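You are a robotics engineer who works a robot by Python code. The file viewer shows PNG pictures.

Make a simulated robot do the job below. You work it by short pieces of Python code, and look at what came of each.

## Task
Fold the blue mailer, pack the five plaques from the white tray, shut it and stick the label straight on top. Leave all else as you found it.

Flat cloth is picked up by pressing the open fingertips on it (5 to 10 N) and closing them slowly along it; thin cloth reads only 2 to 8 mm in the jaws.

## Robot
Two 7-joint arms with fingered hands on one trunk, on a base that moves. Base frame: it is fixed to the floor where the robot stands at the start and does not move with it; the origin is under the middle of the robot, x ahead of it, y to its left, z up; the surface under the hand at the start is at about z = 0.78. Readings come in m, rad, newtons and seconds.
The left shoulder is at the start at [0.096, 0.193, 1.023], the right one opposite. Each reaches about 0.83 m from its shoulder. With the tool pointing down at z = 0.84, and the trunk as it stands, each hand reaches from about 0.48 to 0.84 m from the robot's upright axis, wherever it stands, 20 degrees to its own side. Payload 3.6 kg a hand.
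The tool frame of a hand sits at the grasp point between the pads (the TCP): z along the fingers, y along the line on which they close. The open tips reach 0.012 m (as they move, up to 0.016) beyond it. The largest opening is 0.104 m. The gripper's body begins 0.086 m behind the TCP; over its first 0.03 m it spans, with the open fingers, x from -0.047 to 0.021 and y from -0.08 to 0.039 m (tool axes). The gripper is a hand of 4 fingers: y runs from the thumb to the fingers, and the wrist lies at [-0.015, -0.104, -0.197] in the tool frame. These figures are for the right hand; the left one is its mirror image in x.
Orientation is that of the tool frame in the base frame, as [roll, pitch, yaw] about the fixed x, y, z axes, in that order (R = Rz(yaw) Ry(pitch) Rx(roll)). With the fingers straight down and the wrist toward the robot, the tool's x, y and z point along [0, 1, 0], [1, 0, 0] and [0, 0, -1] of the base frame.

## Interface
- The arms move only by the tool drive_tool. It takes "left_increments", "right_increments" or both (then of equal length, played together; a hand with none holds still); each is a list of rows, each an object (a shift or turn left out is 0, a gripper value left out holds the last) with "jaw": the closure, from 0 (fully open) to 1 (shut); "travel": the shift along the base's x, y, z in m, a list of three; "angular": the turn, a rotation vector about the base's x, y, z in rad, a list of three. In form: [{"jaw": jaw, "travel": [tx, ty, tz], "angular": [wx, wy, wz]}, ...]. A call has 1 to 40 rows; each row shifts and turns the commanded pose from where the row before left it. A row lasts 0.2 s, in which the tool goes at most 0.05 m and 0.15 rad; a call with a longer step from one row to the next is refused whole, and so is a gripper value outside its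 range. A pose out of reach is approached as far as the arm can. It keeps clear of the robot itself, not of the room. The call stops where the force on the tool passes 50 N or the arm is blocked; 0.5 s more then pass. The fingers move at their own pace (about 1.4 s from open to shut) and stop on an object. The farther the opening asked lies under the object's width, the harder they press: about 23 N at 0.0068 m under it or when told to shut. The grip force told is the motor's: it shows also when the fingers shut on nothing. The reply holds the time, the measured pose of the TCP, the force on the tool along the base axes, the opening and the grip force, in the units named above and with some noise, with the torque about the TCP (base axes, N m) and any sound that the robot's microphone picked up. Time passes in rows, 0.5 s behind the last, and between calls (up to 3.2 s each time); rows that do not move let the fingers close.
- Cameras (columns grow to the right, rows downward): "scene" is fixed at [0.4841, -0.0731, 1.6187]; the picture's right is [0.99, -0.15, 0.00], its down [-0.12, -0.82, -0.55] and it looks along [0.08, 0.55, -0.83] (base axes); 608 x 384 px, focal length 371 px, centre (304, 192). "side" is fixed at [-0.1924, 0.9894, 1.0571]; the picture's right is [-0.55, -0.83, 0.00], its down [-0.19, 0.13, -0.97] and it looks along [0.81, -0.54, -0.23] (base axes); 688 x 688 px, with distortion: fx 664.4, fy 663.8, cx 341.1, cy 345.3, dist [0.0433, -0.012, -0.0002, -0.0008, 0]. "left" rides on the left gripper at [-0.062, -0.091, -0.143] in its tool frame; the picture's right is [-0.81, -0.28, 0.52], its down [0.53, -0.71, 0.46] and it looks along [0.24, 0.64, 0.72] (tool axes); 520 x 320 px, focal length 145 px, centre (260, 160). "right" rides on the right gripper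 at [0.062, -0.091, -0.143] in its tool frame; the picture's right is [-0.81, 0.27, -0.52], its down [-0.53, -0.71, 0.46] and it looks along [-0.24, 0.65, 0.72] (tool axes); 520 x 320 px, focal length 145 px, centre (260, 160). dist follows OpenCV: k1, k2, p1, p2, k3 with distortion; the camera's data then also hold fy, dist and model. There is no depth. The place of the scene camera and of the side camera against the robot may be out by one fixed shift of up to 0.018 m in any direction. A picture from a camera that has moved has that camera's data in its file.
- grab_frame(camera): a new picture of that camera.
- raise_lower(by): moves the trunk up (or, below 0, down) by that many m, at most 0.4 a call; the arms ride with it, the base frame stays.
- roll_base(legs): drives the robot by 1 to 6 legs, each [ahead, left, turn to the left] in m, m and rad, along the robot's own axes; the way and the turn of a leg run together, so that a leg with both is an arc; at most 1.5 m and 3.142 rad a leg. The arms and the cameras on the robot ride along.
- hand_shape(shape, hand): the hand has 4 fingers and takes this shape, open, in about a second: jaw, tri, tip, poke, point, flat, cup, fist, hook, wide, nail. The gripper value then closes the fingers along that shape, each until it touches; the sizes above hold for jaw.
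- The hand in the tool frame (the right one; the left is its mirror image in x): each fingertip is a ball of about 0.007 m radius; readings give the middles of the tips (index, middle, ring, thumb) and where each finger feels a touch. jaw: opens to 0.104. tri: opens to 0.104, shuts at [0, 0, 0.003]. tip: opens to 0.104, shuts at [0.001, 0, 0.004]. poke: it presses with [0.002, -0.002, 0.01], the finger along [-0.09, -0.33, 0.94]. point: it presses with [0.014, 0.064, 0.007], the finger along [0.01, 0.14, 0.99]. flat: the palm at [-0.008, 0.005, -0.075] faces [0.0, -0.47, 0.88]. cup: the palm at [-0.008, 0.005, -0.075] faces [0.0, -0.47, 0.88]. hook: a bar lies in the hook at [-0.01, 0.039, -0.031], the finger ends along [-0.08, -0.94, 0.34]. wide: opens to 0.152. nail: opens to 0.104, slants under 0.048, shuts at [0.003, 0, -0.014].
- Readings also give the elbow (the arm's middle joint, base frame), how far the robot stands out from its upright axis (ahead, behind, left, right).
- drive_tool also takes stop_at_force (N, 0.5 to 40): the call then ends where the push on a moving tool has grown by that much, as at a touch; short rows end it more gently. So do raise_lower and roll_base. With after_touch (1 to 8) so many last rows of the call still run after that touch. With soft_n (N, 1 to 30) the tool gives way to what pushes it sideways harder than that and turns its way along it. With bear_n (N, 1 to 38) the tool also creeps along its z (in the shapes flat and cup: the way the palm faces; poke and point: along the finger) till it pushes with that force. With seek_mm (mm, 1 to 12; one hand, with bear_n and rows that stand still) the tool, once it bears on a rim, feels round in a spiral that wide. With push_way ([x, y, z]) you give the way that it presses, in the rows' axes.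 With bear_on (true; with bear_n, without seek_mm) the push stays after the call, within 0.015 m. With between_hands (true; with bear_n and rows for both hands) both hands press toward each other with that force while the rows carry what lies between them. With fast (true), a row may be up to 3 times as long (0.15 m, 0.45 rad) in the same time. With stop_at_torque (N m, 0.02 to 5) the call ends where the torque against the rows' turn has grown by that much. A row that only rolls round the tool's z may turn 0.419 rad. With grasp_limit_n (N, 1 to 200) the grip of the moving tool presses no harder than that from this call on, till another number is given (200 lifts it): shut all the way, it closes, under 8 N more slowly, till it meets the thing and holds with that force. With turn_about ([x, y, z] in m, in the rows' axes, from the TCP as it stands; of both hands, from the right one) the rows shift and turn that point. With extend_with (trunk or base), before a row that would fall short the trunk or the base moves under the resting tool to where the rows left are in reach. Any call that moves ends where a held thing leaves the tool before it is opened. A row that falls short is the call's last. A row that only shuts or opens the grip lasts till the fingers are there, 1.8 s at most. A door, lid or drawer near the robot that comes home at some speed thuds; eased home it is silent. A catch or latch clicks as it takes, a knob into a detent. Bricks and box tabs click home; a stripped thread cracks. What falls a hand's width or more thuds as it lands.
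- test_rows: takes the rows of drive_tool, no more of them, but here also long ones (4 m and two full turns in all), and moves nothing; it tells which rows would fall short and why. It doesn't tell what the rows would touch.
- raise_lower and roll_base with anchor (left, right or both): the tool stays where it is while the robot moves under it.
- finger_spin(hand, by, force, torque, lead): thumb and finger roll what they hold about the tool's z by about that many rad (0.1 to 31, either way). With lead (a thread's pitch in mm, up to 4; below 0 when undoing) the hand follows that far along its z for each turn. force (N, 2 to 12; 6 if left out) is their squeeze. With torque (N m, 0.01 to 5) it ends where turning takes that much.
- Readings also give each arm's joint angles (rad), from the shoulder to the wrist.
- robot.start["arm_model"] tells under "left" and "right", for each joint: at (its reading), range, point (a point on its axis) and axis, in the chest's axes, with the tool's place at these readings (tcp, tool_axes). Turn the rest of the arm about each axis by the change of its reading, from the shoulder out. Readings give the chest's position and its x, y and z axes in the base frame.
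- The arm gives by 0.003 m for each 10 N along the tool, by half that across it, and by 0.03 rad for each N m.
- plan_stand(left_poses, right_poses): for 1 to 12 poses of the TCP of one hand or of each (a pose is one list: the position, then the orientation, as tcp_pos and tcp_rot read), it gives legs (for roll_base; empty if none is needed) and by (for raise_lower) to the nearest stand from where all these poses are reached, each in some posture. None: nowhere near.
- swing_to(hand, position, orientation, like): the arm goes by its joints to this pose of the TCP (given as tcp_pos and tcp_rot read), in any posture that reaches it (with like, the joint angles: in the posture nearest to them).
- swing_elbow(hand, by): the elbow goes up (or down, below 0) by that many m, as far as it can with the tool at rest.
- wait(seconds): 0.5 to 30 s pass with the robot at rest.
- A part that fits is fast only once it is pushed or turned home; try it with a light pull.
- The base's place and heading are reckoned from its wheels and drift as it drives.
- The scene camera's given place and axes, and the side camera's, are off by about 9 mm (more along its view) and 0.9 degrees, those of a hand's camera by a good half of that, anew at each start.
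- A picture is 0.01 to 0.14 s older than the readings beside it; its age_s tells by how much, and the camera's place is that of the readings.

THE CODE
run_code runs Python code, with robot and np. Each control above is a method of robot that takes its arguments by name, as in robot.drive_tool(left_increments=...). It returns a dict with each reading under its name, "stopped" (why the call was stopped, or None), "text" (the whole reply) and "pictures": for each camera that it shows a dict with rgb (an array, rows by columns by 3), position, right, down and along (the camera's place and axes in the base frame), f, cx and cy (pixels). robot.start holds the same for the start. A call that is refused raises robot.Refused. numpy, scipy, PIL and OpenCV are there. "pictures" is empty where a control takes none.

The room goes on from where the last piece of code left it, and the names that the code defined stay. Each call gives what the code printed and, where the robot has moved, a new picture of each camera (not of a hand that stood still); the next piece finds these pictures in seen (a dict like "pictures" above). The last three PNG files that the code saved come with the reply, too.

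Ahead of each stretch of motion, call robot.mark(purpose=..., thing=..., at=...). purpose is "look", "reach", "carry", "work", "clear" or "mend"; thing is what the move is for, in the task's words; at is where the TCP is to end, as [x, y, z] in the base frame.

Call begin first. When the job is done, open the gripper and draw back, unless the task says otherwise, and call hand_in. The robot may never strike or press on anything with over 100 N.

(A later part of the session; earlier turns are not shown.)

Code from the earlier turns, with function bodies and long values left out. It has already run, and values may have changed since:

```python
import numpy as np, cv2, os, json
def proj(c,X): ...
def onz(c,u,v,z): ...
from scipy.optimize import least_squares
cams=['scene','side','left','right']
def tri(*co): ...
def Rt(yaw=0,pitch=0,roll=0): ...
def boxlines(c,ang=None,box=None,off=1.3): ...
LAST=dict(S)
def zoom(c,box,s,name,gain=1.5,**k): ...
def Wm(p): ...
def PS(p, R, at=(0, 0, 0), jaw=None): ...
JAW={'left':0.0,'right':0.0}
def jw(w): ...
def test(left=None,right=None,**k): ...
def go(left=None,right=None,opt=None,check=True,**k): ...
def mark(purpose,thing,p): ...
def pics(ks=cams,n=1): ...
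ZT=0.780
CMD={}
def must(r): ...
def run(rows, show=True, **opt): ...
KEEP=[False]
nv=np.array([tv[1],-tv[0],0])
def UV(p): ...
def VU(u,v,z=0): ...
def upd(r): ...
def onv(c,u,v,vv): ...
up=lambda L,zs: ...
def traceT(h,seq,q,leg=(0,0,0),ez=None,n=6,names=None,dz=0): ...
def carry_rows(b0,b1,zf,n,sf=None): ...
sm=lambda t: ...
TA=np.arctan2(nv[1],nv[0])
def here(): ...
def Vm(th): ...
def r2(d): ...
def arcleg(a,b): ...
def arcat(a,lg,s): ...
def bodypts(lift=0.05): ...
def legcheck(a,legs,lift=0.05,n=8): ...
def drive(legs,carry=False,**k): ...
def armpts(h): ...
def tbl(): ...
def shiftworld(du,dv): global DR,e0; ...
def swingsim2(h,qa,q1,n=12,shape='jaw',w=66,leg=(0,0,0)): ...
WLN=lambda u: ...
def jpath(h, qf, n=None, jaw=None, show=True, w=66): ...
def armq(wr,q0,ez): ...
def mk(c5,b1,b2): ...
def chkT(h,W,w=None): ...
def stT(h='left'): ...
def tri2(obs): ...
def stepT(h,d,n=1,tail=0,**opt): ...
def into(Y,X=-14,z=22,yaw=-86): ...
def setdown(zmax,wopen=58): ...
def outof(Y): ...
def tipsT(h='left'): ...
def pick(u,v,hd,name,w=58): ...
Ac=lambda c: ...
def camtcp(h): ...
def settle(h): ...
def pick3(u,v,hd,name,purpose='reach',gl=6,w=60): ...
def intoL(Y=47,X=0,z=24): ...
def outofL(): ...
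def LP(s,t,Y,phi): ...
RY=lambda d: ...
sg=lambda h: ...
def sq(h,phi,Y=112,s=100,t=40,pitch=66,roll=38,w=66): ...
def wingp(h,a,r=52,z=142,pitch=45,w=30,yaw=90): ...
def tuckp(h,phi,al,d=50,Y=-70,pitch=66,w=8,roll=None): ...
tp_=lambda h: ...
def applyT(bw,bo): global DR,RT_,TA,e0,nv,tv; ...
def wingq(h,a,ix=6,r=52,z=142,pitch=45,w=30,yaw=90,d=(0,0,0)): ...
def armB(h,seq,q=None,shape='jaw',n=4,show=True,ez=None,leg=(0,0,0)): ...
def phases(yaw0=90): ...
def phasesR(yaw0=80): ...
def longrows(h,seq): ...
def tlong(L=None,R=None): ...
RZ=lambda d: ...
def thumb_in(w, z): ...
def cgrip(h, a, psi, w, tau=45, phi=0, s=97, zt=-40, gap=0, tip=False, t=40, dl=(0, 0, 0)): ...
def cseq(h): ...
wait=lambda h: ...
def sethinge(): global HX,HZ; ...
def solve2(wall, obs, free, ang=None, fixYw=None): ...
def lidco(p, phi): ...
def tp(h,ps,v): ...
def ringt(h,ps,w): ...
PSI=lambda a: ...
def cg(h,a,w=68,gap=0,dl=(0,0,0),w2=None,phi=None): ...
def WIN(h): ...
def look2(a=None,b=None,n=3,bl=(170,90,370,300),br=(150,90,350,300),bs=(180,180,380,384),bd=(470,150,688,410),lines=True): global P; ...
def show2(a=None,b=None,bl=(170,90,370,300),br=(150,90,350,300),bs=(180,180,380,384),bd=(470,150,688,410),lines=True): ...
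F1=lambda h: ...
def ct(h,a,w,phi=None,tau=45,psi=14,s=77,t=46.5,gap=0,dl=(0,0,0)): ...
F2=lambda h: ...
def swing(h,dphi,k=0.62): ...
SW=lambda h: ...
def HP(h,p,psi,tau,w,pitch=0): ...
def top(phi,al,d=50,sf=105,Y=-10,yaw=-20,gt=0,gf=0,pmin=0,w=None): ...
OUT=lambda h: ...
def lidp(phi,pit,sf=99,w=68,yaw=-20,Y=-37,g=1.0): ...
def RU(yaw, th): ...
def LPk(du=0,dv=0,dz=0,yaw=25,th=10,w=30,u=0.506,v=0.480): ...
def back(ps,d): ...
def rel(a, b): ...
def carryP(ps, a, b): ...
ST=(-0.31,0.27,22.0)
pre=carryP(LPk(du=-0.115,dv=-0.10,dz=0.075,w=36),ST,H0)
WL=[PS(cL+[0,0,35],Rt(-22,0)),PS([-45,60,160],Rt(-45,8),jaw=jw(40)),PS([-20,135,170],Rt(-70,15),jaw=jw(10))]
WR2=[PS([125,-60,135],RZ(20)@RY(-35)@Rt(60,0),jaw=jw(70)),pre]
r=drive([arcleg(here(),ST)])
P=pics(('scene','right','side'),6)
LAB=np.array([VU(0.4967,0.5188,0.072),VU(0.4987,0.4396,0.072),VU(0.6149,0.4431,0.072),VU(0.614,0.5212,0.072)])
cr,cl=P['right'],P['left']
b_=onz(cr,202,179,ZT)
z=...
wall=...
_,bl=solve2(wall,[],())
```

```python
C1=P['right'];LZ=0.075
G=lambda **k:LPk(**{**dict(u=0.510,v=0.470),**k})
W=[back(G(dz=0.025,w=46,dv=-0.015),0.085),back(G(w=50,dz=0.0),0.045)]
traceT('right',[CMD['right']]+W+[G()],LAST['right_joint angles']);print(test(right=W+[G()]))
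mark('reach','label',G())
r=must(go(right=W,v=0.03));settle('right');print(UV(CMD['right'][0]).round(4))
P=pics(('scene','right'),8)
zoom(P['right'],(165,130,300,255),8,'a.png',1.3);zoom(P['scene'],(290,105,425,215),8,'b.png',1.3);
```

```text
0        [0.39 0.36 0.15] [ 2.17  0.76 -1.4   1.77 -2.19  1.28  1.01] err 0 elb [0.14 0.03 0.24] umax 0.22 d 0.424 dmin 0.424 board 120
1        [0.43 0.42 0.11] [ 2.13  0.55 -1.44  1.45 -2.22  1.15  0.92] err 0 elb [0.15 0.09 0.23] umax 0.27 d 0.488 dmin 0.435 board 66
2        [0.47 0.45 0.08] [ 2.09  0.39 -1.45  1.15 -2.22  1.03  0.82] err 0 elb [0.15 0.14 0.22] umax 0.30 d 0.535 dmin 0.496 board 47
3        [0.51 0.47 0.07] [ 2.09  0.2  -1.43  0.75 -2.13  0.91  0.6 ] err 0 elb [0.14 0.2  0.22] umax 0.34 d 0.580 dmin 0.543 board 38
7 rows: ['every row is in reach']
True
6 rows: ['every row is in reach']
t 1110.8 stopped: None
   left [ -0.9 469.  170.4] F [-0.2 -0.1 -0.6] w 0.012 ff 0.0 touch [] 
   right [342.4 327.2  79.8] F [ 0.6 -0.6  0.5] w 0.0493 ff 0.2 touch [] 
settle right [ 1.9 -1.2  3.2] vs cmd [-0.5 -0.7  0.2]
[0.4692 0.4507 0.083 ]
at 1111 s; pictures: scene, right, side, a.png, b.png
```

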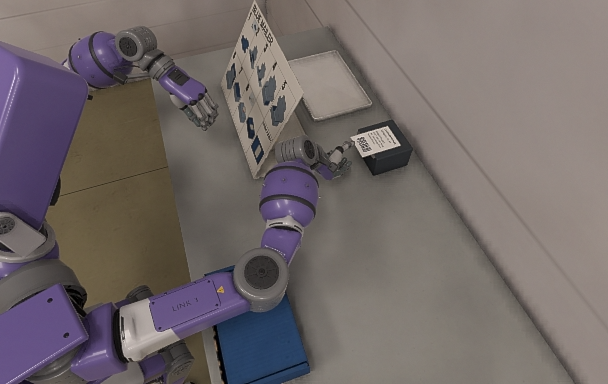

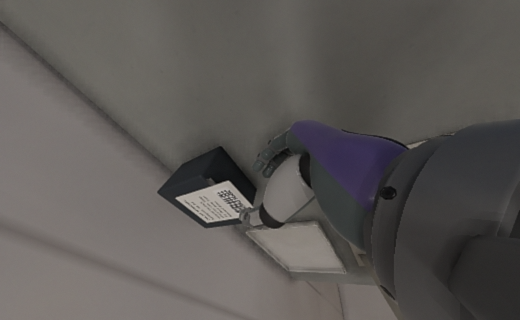

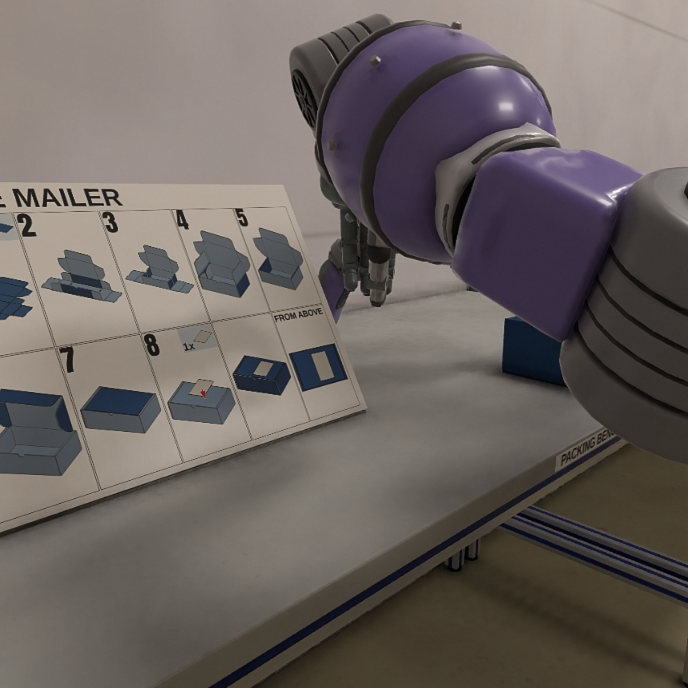

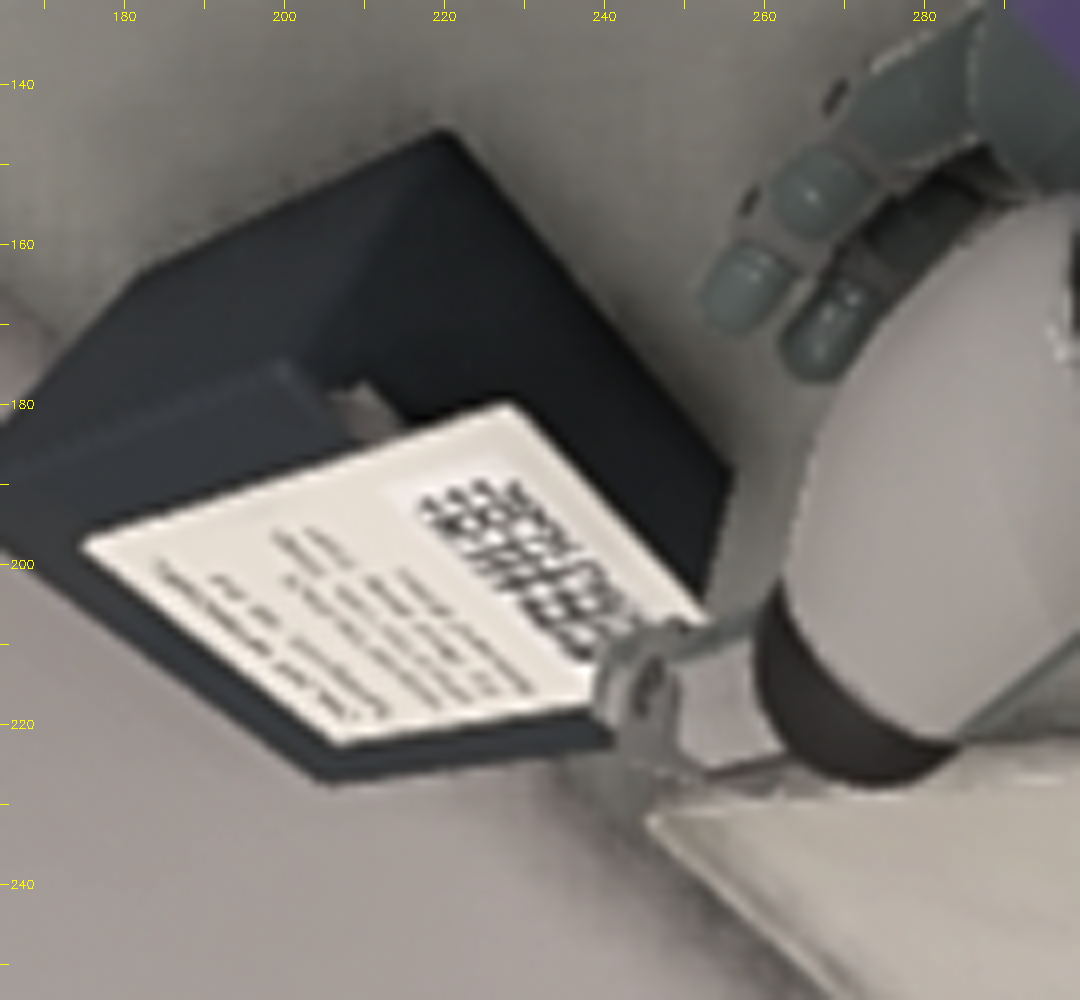

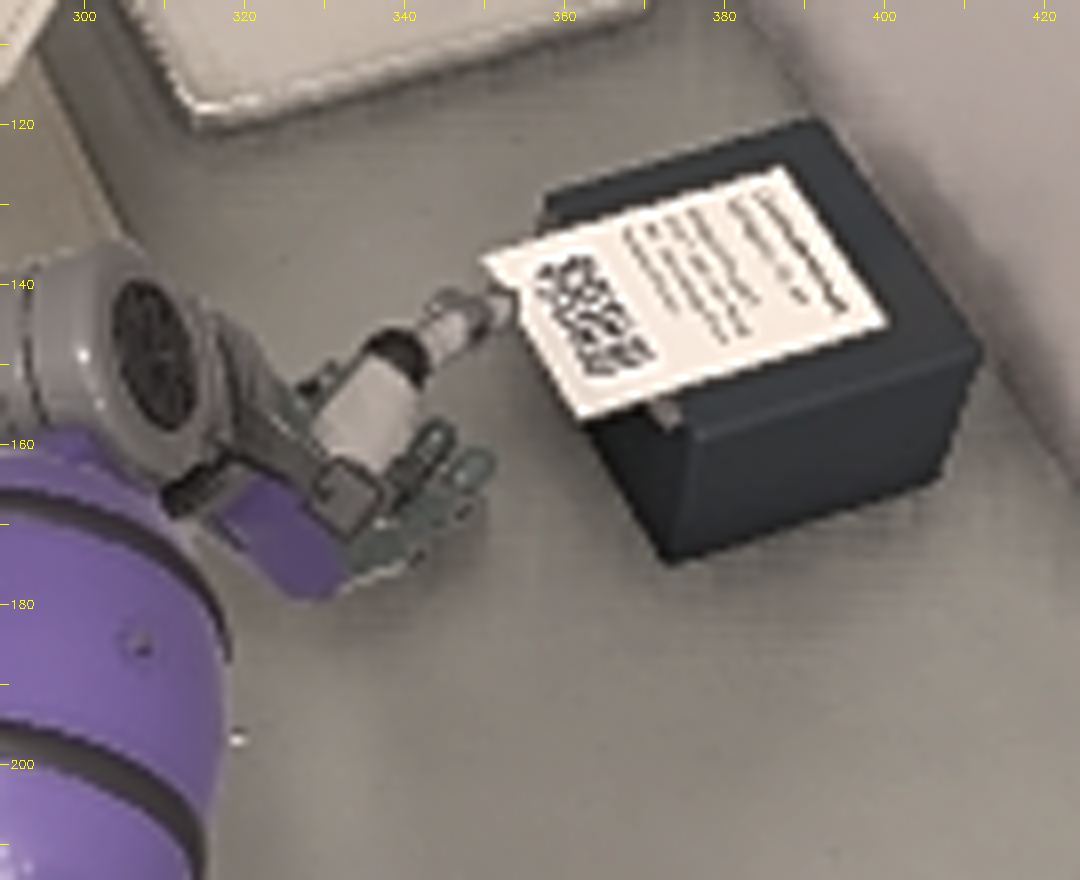

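```python
cr,cs=P['right'],dict(P['scene']);p,R=CMD['right']
tips=np.array([p+R@np.array(t) for t in LAST['right_fingertips']]);print(UV(tips).round(4))
pix=np.array([(348.8,162.6),(344,159.2),(352.3,142.6)]);pr=proj(cs,tips[[0,1,3]]);print(pr.round(1),(pix-pr).round(1))
print('hand cam tips',proj(cr,tips[[0,1,3]]).round(1))
off=(pix-pr)[:2].mean(0)*0.67+(pix-pr)[2]*0.33
SP=[(362,157.3),(400.7,145),(387.3,125.3)];RP=[(228.3,179.6),(174,198),(206.5,223)];R1=[(236.3,192.2),(200.2,202.8),(220.5,219.7)]
for s_,r_,r1 in zip(SP,RP,R1):
    X,res=tri((cs,np.array(s_)-off),(cr,r_));X2,res2=tri((C1,r1),(cr,r_));print(UV(X).round(4),res,'| hand pair',UV(X2).round(4),res2)
for z in(0.071,0.074,0.077):
    L=np.array([UV(onz(cr,*u,ZT+z)) for u in RP+[(253,206.3),(210.5,177),(214.7,181)]]);print(z,L[:,:2].round(4).tolist(),np.linalg.norm(L[0]-L[1]).round(4),np.linalg.norm(L[2]-L[1]).round(4))
print('disp',UV(onz(cr,220.5,145.2,ZT)).round(4),UV(onz(cr,256.3,188,ZT)).round(4))
```

```text
[[0.4709 0.4412 0.0504]
 [0.4637 0.4587 0.0507]
 [0.4102 0.4512 0.0995]
 [0.4771 0.4544 0.1147]]
[[351.3 164.7]
 [346.2 160.6]
 [353.9 144.7]] [[-2.5 -2.1]
 [-2.2 -1.4]
 [-1.6 -2.1]]
hand cam tips [[257.8 165.4]
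 [268.4 173. ]
 [248.  214.3]]
[0.4962 0.4247 0.0831] [[-0.0, -0.1], [-0.1, -0.3]] | hand pair [0.5128 0.4373 0.0663] [[-0.3, 0.2], [0.5, -0.2]]
[0.6099 0.4272 0.0836] [[-0.0, -0.0], [-0.0, -0.0]] | hand pair [0.6247 0.4324 0.0755] [[-0.1, 0.4], [0.2, -0.6]]
[0.6086 0.502  0.0847] [[0.1, 0.1], [0.2, 0.2]] | hand pair [0.6126 0.504  0.0823] [[0.0, 0.2], [-0.1, -0.2]]
0.071 [[0.509, 0.4341], [0.636, 0.4369], [0.6365, 0.5209], [0.5086, 0.497], [0.5306, 0.4209], [0.5303, 0.4294]] 0.1271 0.0841
0.074 [[0.5059, 0.4319], [0.6298, 0.4346], [0.6303, 0.5166], [0.5055, 0.4933], [0.527, 0.419], [0.5267, 0.4273]] 0.124 0.082
0.077 [[0.5028, 0.4297], [0.6237, 0.4323], [0.6242, 0.5123], [0.5024, 0.4896], [0.5234, 0.4171], [0.523, 0.4252]] 0.121 0.08
disp [ 0.5403  0.4108 -0.    ] [ 0.5383  0.529  -0.    ]
at 1111 s; pictures: none, as the robot has not moved
```

```python
LZ=0.076;G=lambda **k:LPk(**{**dict(u=0.5095,v=0.470,yaw=20),**k})
W=[G(w=40,du=-0.016,dv=-0.005,dz=0.001),G(w=30)]
traceT('right',[CMD['right']]+W,LAST['right_joint angles'])
r=must(go(right=W,v=0.012));settle('right');p,R=CMD['right'];print(UV(p).round(4),UV(np.array([p+R@np.array(t) for t in LAST['right_fingertips']])).round(4))
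C2=P['right'];P=pics(('scene','right'),8)
zoom(P['right'],(155,120,300,250),7.5,'a.png',1.3);zoom(P['scene'],(310,105,425,200),9,'b.png',1.3);
```

```text
0        [0.47 0.45 0.08] [ 2.09  0.39 -1.43  1.16 -2.23  1.05  0.82] err 0 elb [0.15 0.14 0.21] umax 0.30 d 0.533 dmin 0.533 board 47
1        [0.49 0.47 0.08] [ 2.1   0.24 -1.43  0.91 -2.24  1.02  0.81] err 0 elb [0.15 0.19 0.21] umax 0.32 d 0.565 dmin 0.539 board 33
2        [0.51 0.47 0.08] [ 2.1   0.17 -1.42  0.73 -2.2   0.97  0.71] err 0 elb [0.14 0.21 0.21] umax 0.34 d 0.581 dmin 0.568 board 30
5 rows: ['every row is in reach']
t 1112.3 stopped: None
   left [ -0.9 469.  170.4] F [0.4 0.9 0.1] w 0.012 ff 0.1 touch [] 
   right [383.4 347.3  73. ] F [-1.4 -0.2  0.3] w 0.0317 ff 8.3 touch [] 
settle right [-1.   1.2  1.7] vs cmd [-1.9  2.5 -1.3]
[0.508  0.4728 0.0747] [[0.5106 0.4648 0.0525]
 [0.5041 0.4803 0.052 ]
 [0.4481 0.4776 0.0912]
 [0.513  0.474  0.0921]]
at 1112 s; pictures: scene, right, side, a.png, b.png
```

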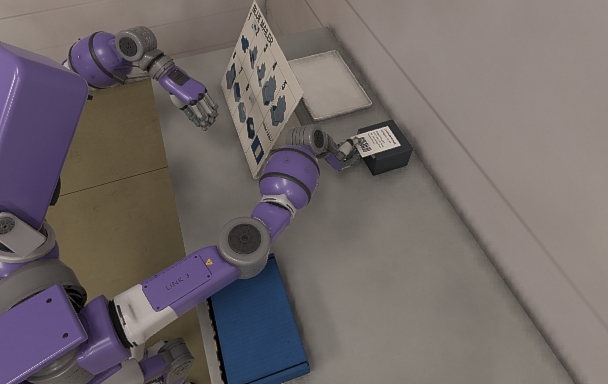

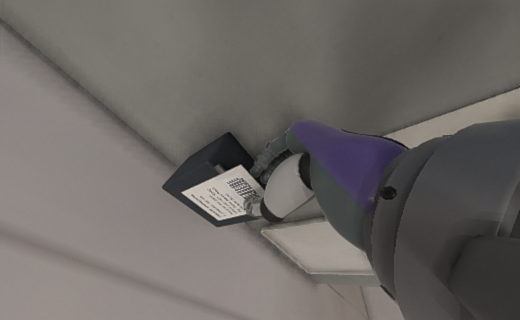

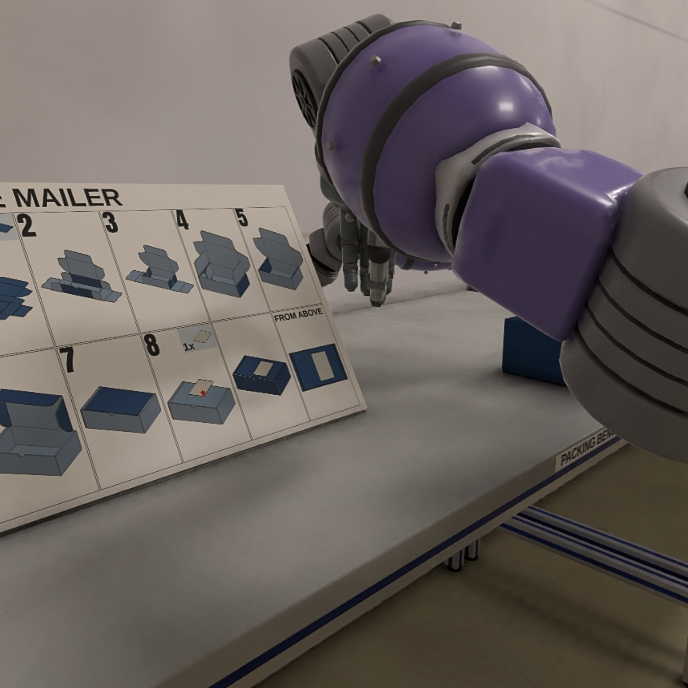

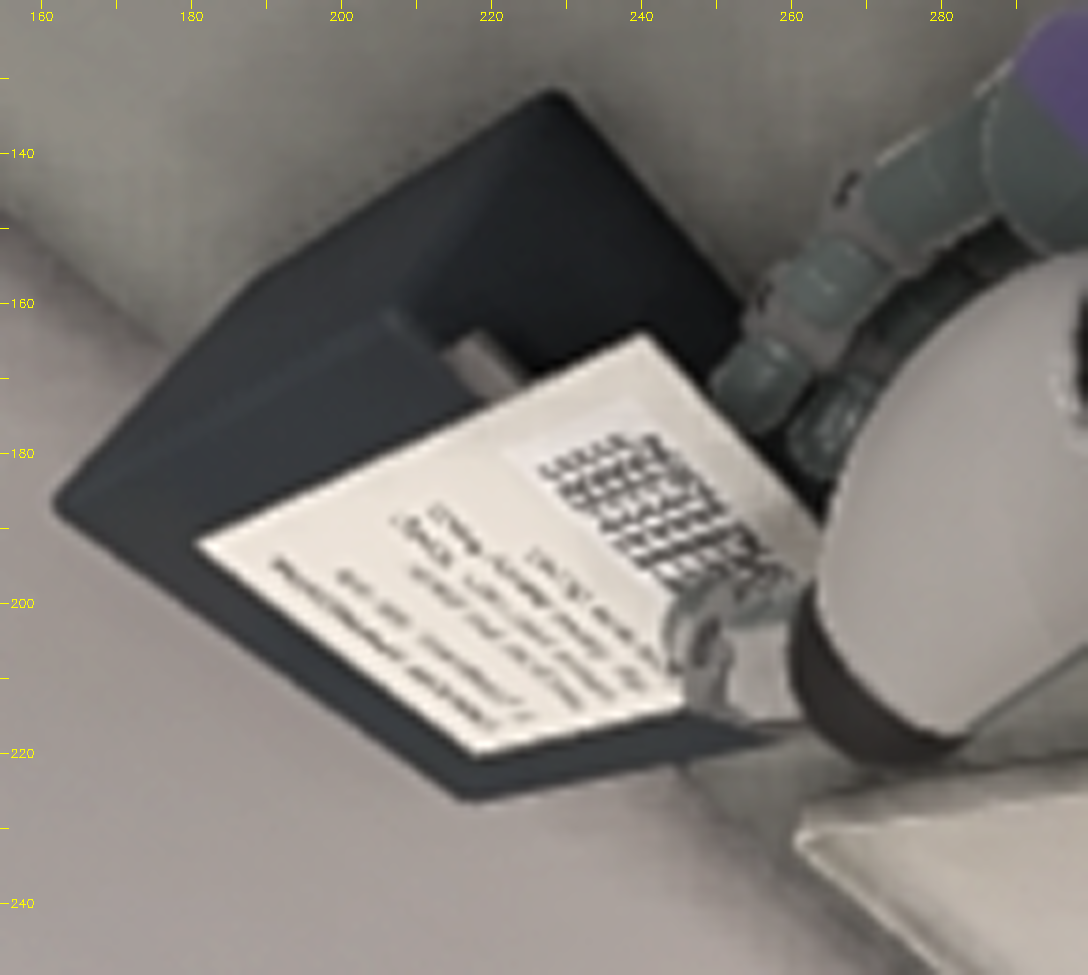

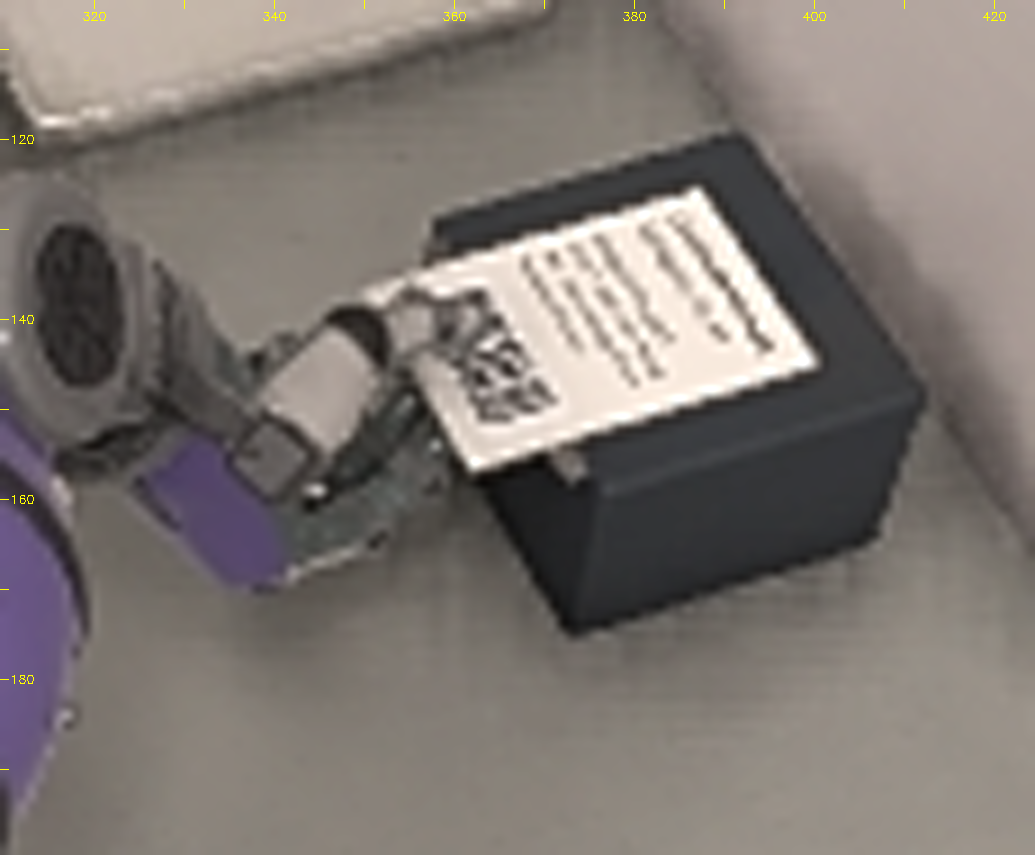

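```python
cr=P['right'];p,R=CMD['right'];print(LAST['right_fingertips'])
RP3=[(240.3,163.6),(180,192),(218,220.8)]
for r3,r_,r1 in zip(RP3,RP,R1):
    X,res=tri((cr,r3),(C2,r_),(C1,r1));print(UV(X).round(4),res)
for z in(0.072,0.076,0.080):
    L=np.array([UV(onz(cr,*u,ZT+z)) for u in RP3+[(263.7,189),(218.7,163.5),(224.5,170)]]);print(z,L[:,:2].round(4).tolist(),np.linalg.norm(L[0]-L[1]).round(4),np.linalg.norm(L[2]-L[1]).round(4))
print('disp',UV(onz(cr,228.7,131,ZT)).round(4))
print('closed tips',UV(np.array([p+R@np.array(t)/1000 for t in((9,7.5,4.5),(-8.5,7.5,4.2),(0,-7.5,2))])).round(4))
pts=proj(cr,np.array([p+R@np.array(t)/1000 for t in((9,22,4.5),(-8.5,22,4.2),(0,-22,2),(0,-18,2),(9,0,4.5),(-8.5,0,4.2))]));print(pts.round(1))
zoom(cr,(215,145,295,230),12,'a.png',1.3,pts=pts);
```

```text
[[0.0084, 0.0219, 0.0035], [-0.0084, 0.0225, 0.0029], [-0.0252, -0.0068, -0.0565], [0.0006, -0.018, 0.0021]]
[0.5072 0.4338 0.0709] [[-1.3, 0.2], [0.9, -0.5], [0.1, 0.3]]
[0.6282 0.4342 0.0731] [[-0.7, 0.4], [0.7, -0.8], [-0.0, 0.3]]
[0.6285 0.5164 0.0736] [[-0.8, 0.0], [0.7, -0.4], [0.0, 0.2]]
0.072 [[0.5047, 0.4336], [0.6283, 0.4346], [0.6299, 0.5189], [0.5044, 0.4796], [0.528, 0.4219], [0.5289, 0.4326]] 0.1235 0.0842
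0.076 [[0.5014, 0.4315], [0.6207, 0.4325], [0.6223, 0.5138], [0.5012, 0.4759], [0.5239, 0.4202], [0.5248, 0.4305]] 0.1193 0.0813
0.08 [[0.4981, 0.4294], [0.6131, 0.4303], [0.6146, 0.5087], [0.4979, 0.4722], [0.5198, 0.4185], [0.5206, 0.4284]] 0.115 0.0784
disp [ 0.5378  0.4125 -0.    ]
closed tips [[0.514  0.4654 0.0665]
 [0.5077 0.4817 0.0666]
 [0.511  0.4739 0.0817]]
[[255.3 171.9]
 [266.  178.4]
 [251.5 205. ]
 [252.5 201.8]
 [250.  185.7]
 [261.7 192.4]]
at 1112 s; pictures: a.png
```

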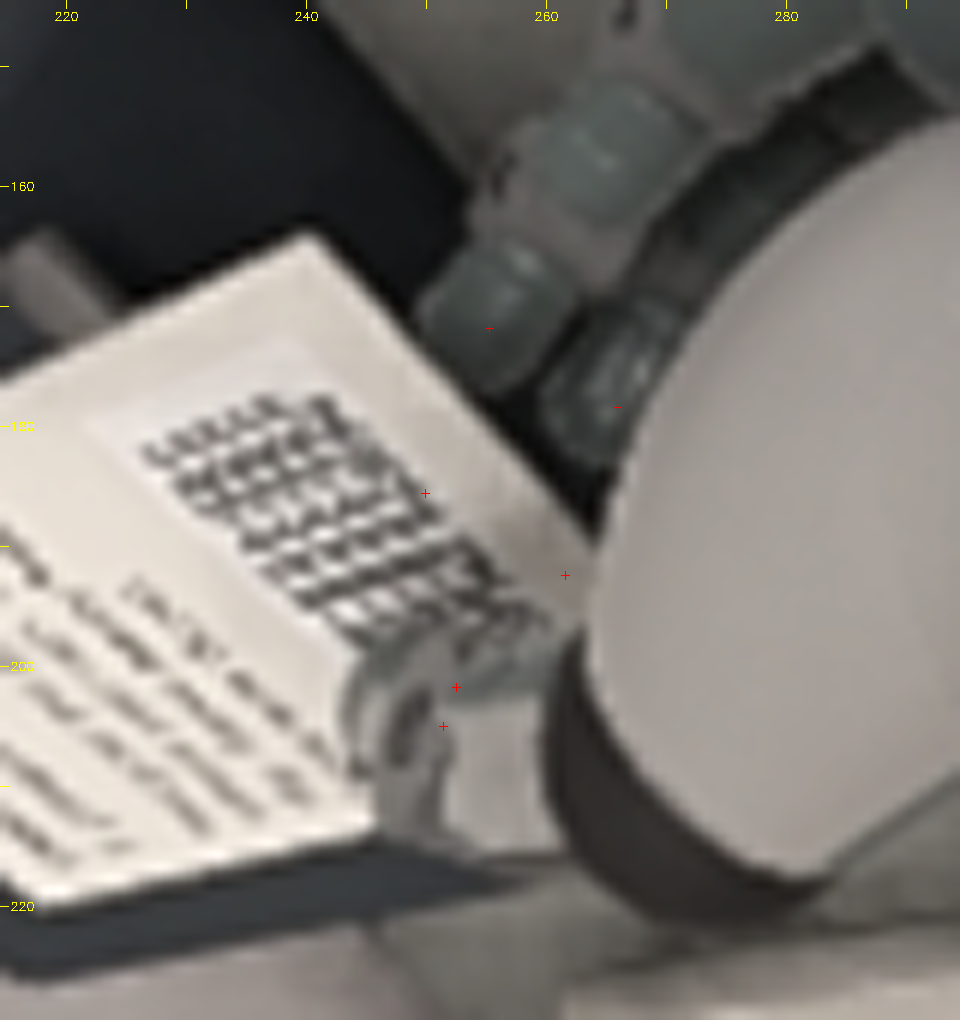

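```python
mark('work','label (pinch its free end)',p+nv*0.0022)
r=run({'right_increments':[dict(travel=(nv*0.0022).tolist()),dict(jaw=1.0),dict(travel=[0,0,0]),dict(travel=[0,0,0])]},grasp_limit_n=7)
settle('right');p,R=CMD['right'];print(UV(p).round(4),LAST['right_fingertips'],LAST.get('right_touch'))
P=pics(('scene','right'),8)
zoom(P['right'],(155,120,300,250),7.5,'a.png',1.3);zoom(P['scene'],(310,105,425,200),9,'b.png',1.3);
```

```text
t 1114.4 stopped: None
   left [ -1.  469.  170.4] F [ 0.1 -0.1  0.1] w 0.012 ff 0.1 touch [] 
   right [384.7 347.4  72.8] F [0.2 0.1 0.9] w 0.0001 ff 7.4 touch [0, 1, 3] 
settle right [0.6 0.8 2.9] vs cmd [ 0.8 -0.4  1. ]
[0.5109 0.4722 0.0757] [[0.0085, 0.0038, 0.0036], [-0.0088, 0.004, 0.0031], [-0.025, -0.0072, -0.0596], [-0.0005, -0.0079, 0.0026]] [[0.0101, -0.0007, 0.0051], [-0.0088, -0.0013, 0.0015], None, [0.0004, -0.0021, 0.0036]]
at 1114 s; pictures: scene, right, side, a.png, b.png
```

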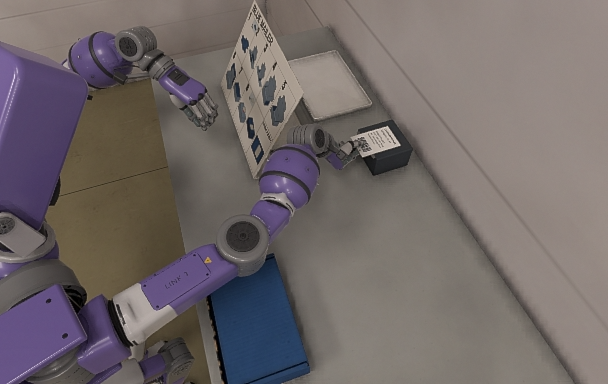

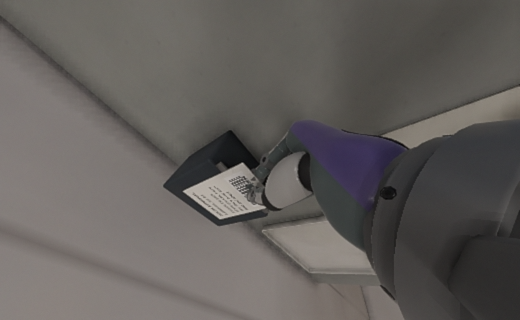

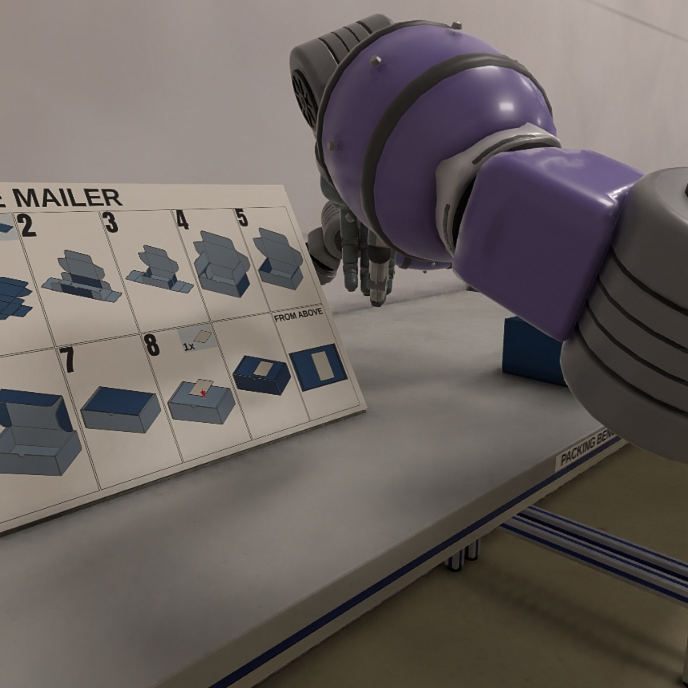

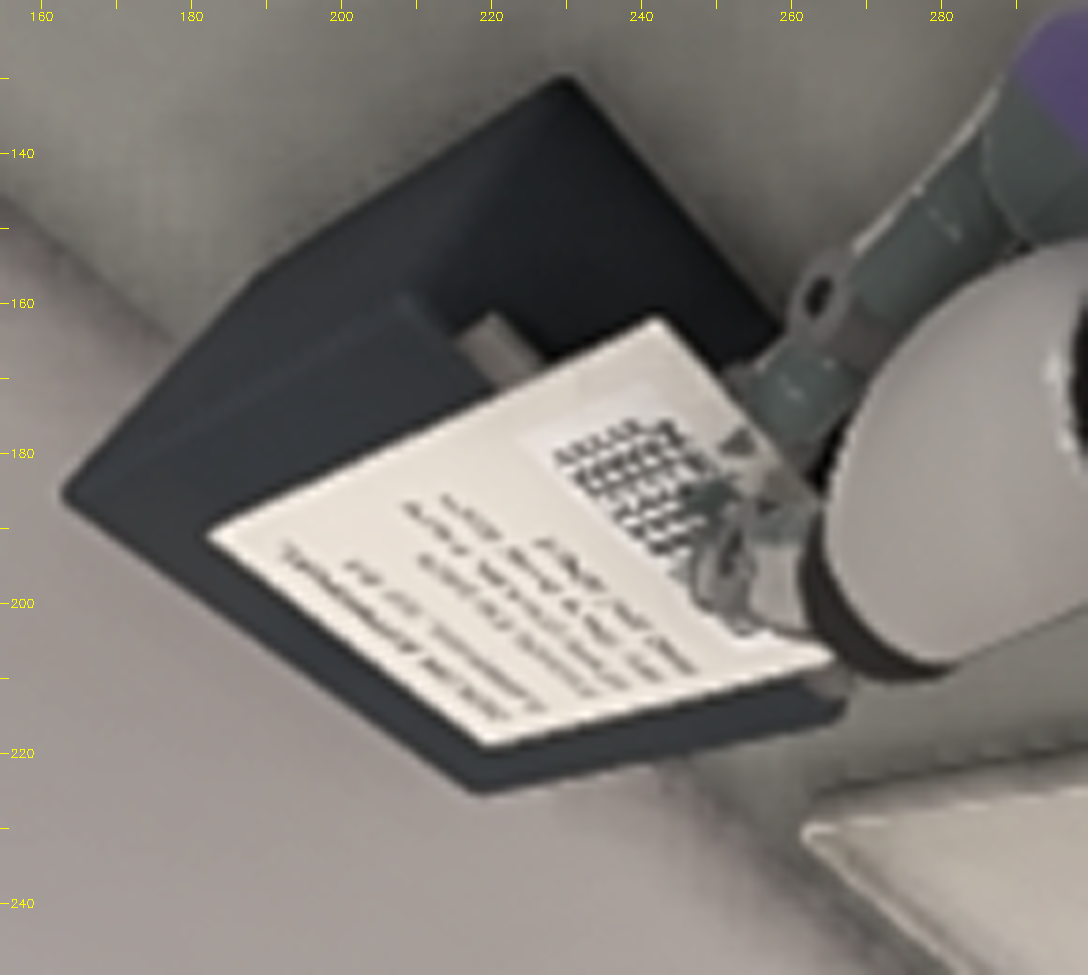

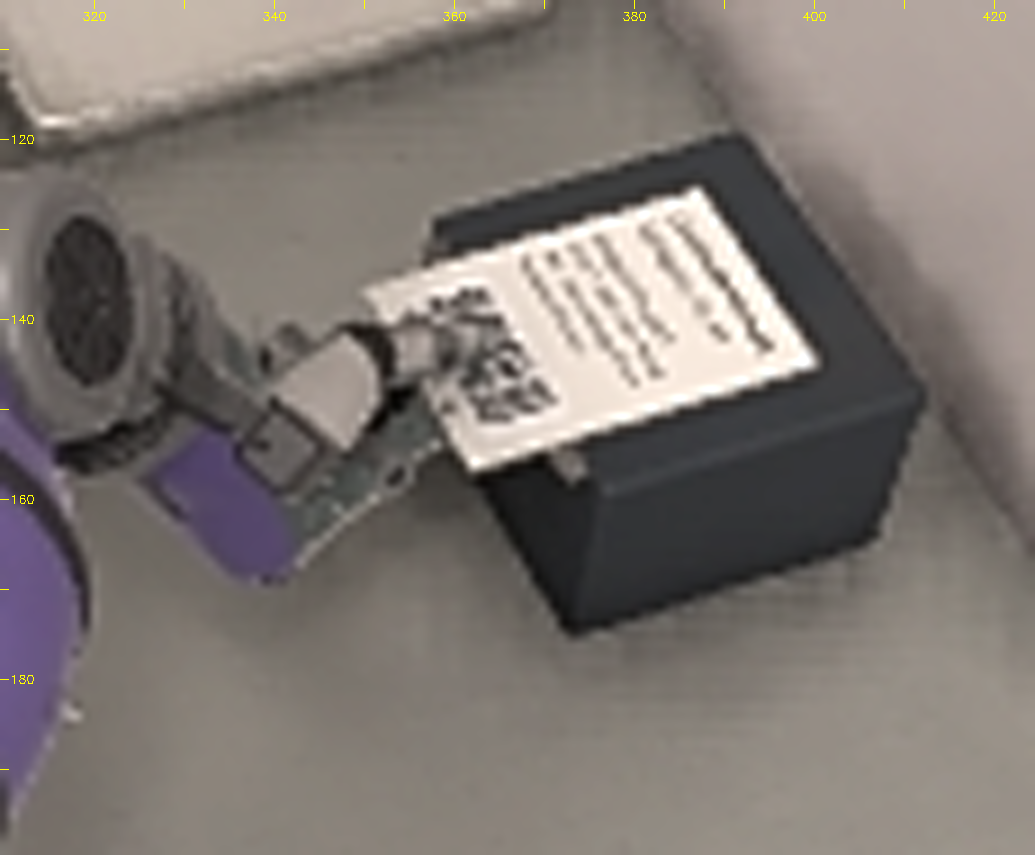

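```python
KEEP[0]=True
d=-0.012*nv+np.array([0,0,0.014])
mark('carry','label',p+d)
r=run({'right_increments':[dict(travel=(d/5).tolist())]*5},stop_at_force=6)
settle('right');p,R=CMD['right'];print(UV(p).round(4),LAST['right_fingertips'],LAST.get('right_touch'),LAST.get('heard'))
P=pics(('scene','right'),8)
zoom(P['right'],(155,120,300,250),7.5,'a.png',1.3);zoom(P['scene'],(310,105,425,200),9,'b.png',1.3);
```

```text
!! right off its command by [ 1.5  1.3 -3.5]
t 1115.9 stopped: None
   left [ -0.9 469.  170.3] F [-0.3  0.   0.3] w 0.012 ff 0.1 touch [] 
   right [375.  349.2  86.2] F [ 0.4 -0.2  0.7] w 0.0001 ff 7.5 touch [0, 1, 3] 
settle right [-0.6  0.2  2.9] vs cmd [ 0.7  1.6 -0.6]
[0.4998 0.4737 0.0891] [[0.0078, 0.001, 0.0045], [-0.0089, 0.0051, 0.0034], [-0.0244, -0.0042, -0.0655], [-0.0005, -0.0079, 0.0026]] [[0.008, -0.0024, 0.0041], [-0.0101, 0.0001, 0.0033], None, [0.0, -0.002, 0.0026]] click, click
at 1116 s; pictures: scene, right, side, a.png, b.png
```

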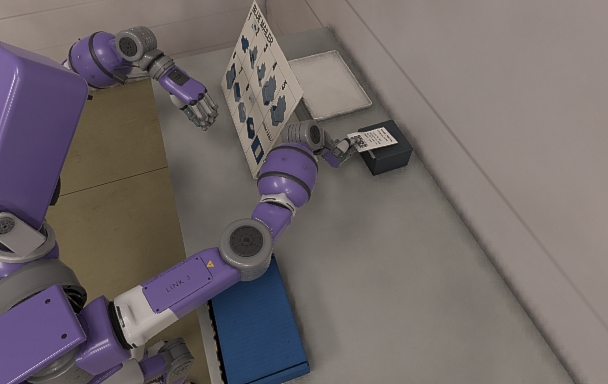

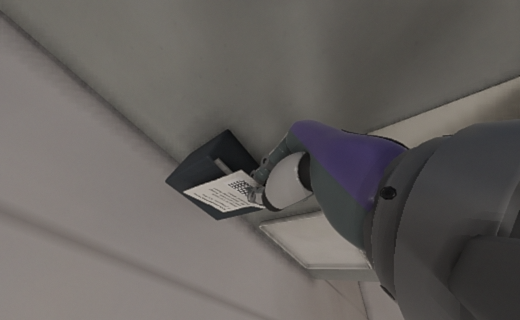

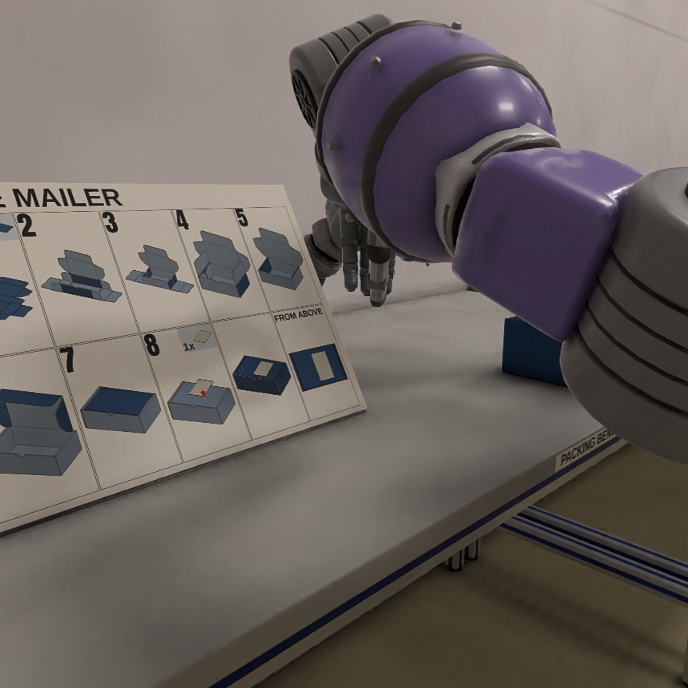

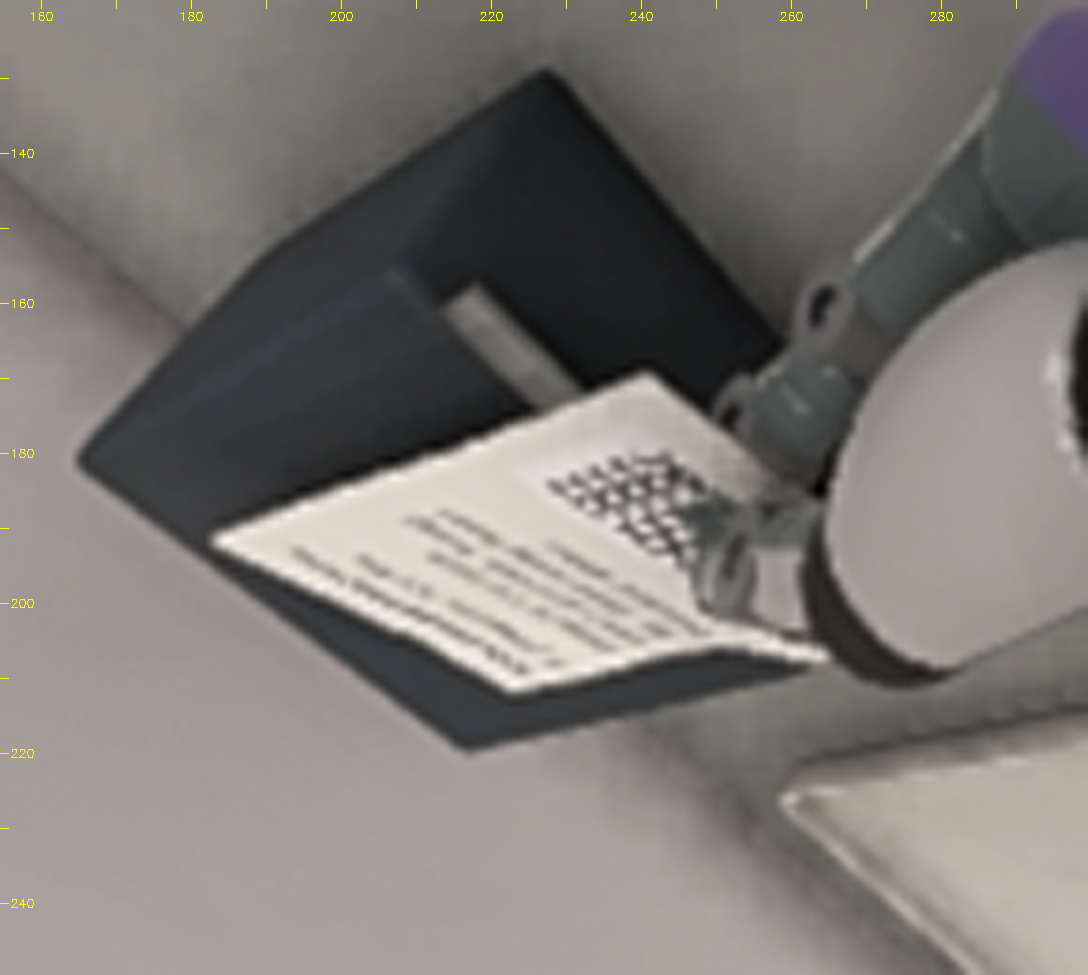

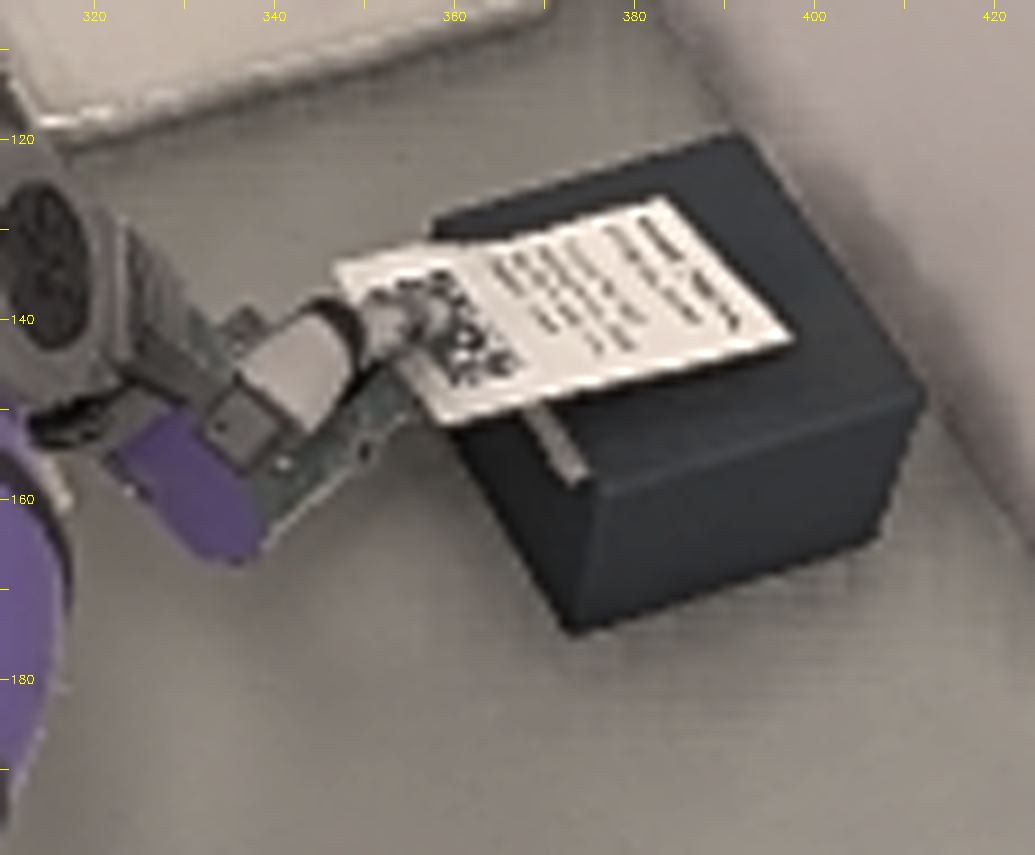

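```python
H1=(-0.44,0.115,0.0);Hc=here()
hov=PS([-45,-115,195],RY(4)@RU(20,10))
hv=carryP(hov,H1,Hc);print(UV(hv[0]).round(3))
W=[(VU(0.47,0.455,0.125),R,None),(VU(0.40,0.41,0.165),R,None),hv]
q=traceT('right',[CMD['right']]+W,LAST['right_joint angles'])
for s in np.linspace(0,1,4):
    st=arcat(Hc,arcleg(Hc,H1),s);print(st.round(2),UV(carryP(hv,Hc,st)[0]).round(3),UV(carryP(CMD['left'],Hc,st)[0]).round(3))
mark('carry','label',Wm([-50,0,110]))
r=must(go(right=W,v=0.03));print(LAST.get('right_touch'))
r=drive([arcleg(here(),H1)])
for h in('left','right'):settle(h)
P=pics(cams,6)
zoom(P['right'],(60,20,380,300),3.4,'a.png',1.6,lines=boxlines(P['right']));zoom(P['scene'],(160,220,340,384),6,'b.png',1.3,lines=boxlines(P['scene']));zoom(P['left'],(180,40,460,260),4,'c.png',1.3,lines=boxlines(P['left']));
```

```text
[0.198 0.362 0.195]
0        [0.5  0.47 0.09] [ 2.12  0.19 -1.41  0.81 -2.22  1.01  0.75] err 0 elb [0.14 0.21 0.22] umax 0.33 d 0.574 dmin 0.574 board 25
1        [0.47 0.46 0.12] [ 2.16  0.34 -1.41  1.12 -2.23  1.16  0.87] err 0 elb [0.15 0.16 0.23] umax 0.32 d 0.539 dmin 0.539 board 28
2        [0.4  0.41 0.17] [ 2.21  0.57 -1.38  1.61 -2.22  1.37  1.05] err 0 elb [0.15 0.09 0.25] umax 0.29 d 0.459 dmin 0.459 board 46
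3        [0.2  0.36 0.19] [ 2.26  0.89 -1.22  2.38 -1.88  1.52  1.15] err 0 elb [ 0.12 -0.01  0.27] umax 0.20 d 0.279 dmin 0.279 board 82
[-0.32  0.27 21.01] [0.198 0.362 0.195] [0.124 0.598 0.167]
[-0.35  0.21 14.01] [0.17  0.242 0.195] [0.126 0.486 0.167]
[-0.39  0.16  7.  ] [0.128 0.127 0.195] [0.114 0.374 0.167]
[-0.44  0.12  0.  ] [0.072 0.017 0.195] [0.088 0.265 0.167]
15 rows: ['every row is in reach']
t 1119.2 stopped: None
   left [ -1.  469.  170.4] F [ 0.2 -0.1  0.1] w 0.012 ff 0.0 touch [] 
   right [ 74.5 230.1 192.2] F [-0.3 -0.5 -0.2] w 0.0001 ff 7.0 touch [0, 1, 3] 
[[0.0096, -0.002, 0.0043], [-0.0087, -0.0008, 0.002], None, [0.0009, -0.002, 0.0027]]
t 1121.3 None [-0.445  0.116 -0.993] []
   left [-33.6 126.2 169.2] F [0.5 0.3 0.9] w 0.012 ff 0.0
   right [ -49.9 -125.4  191.9] F [-0.4  0.  -0.3] w 0.0001 ff 6.4
settle left [-2.  -0.8 -0.4] vs cmd [-2.  -0.8 -0.4]
settle right [-0.2  0.2  3. ] vs cmd [-0.2  0.2  3. ]
at 1121 s; pictures: scene, right, left, side, a.png, b.png, c.png
```

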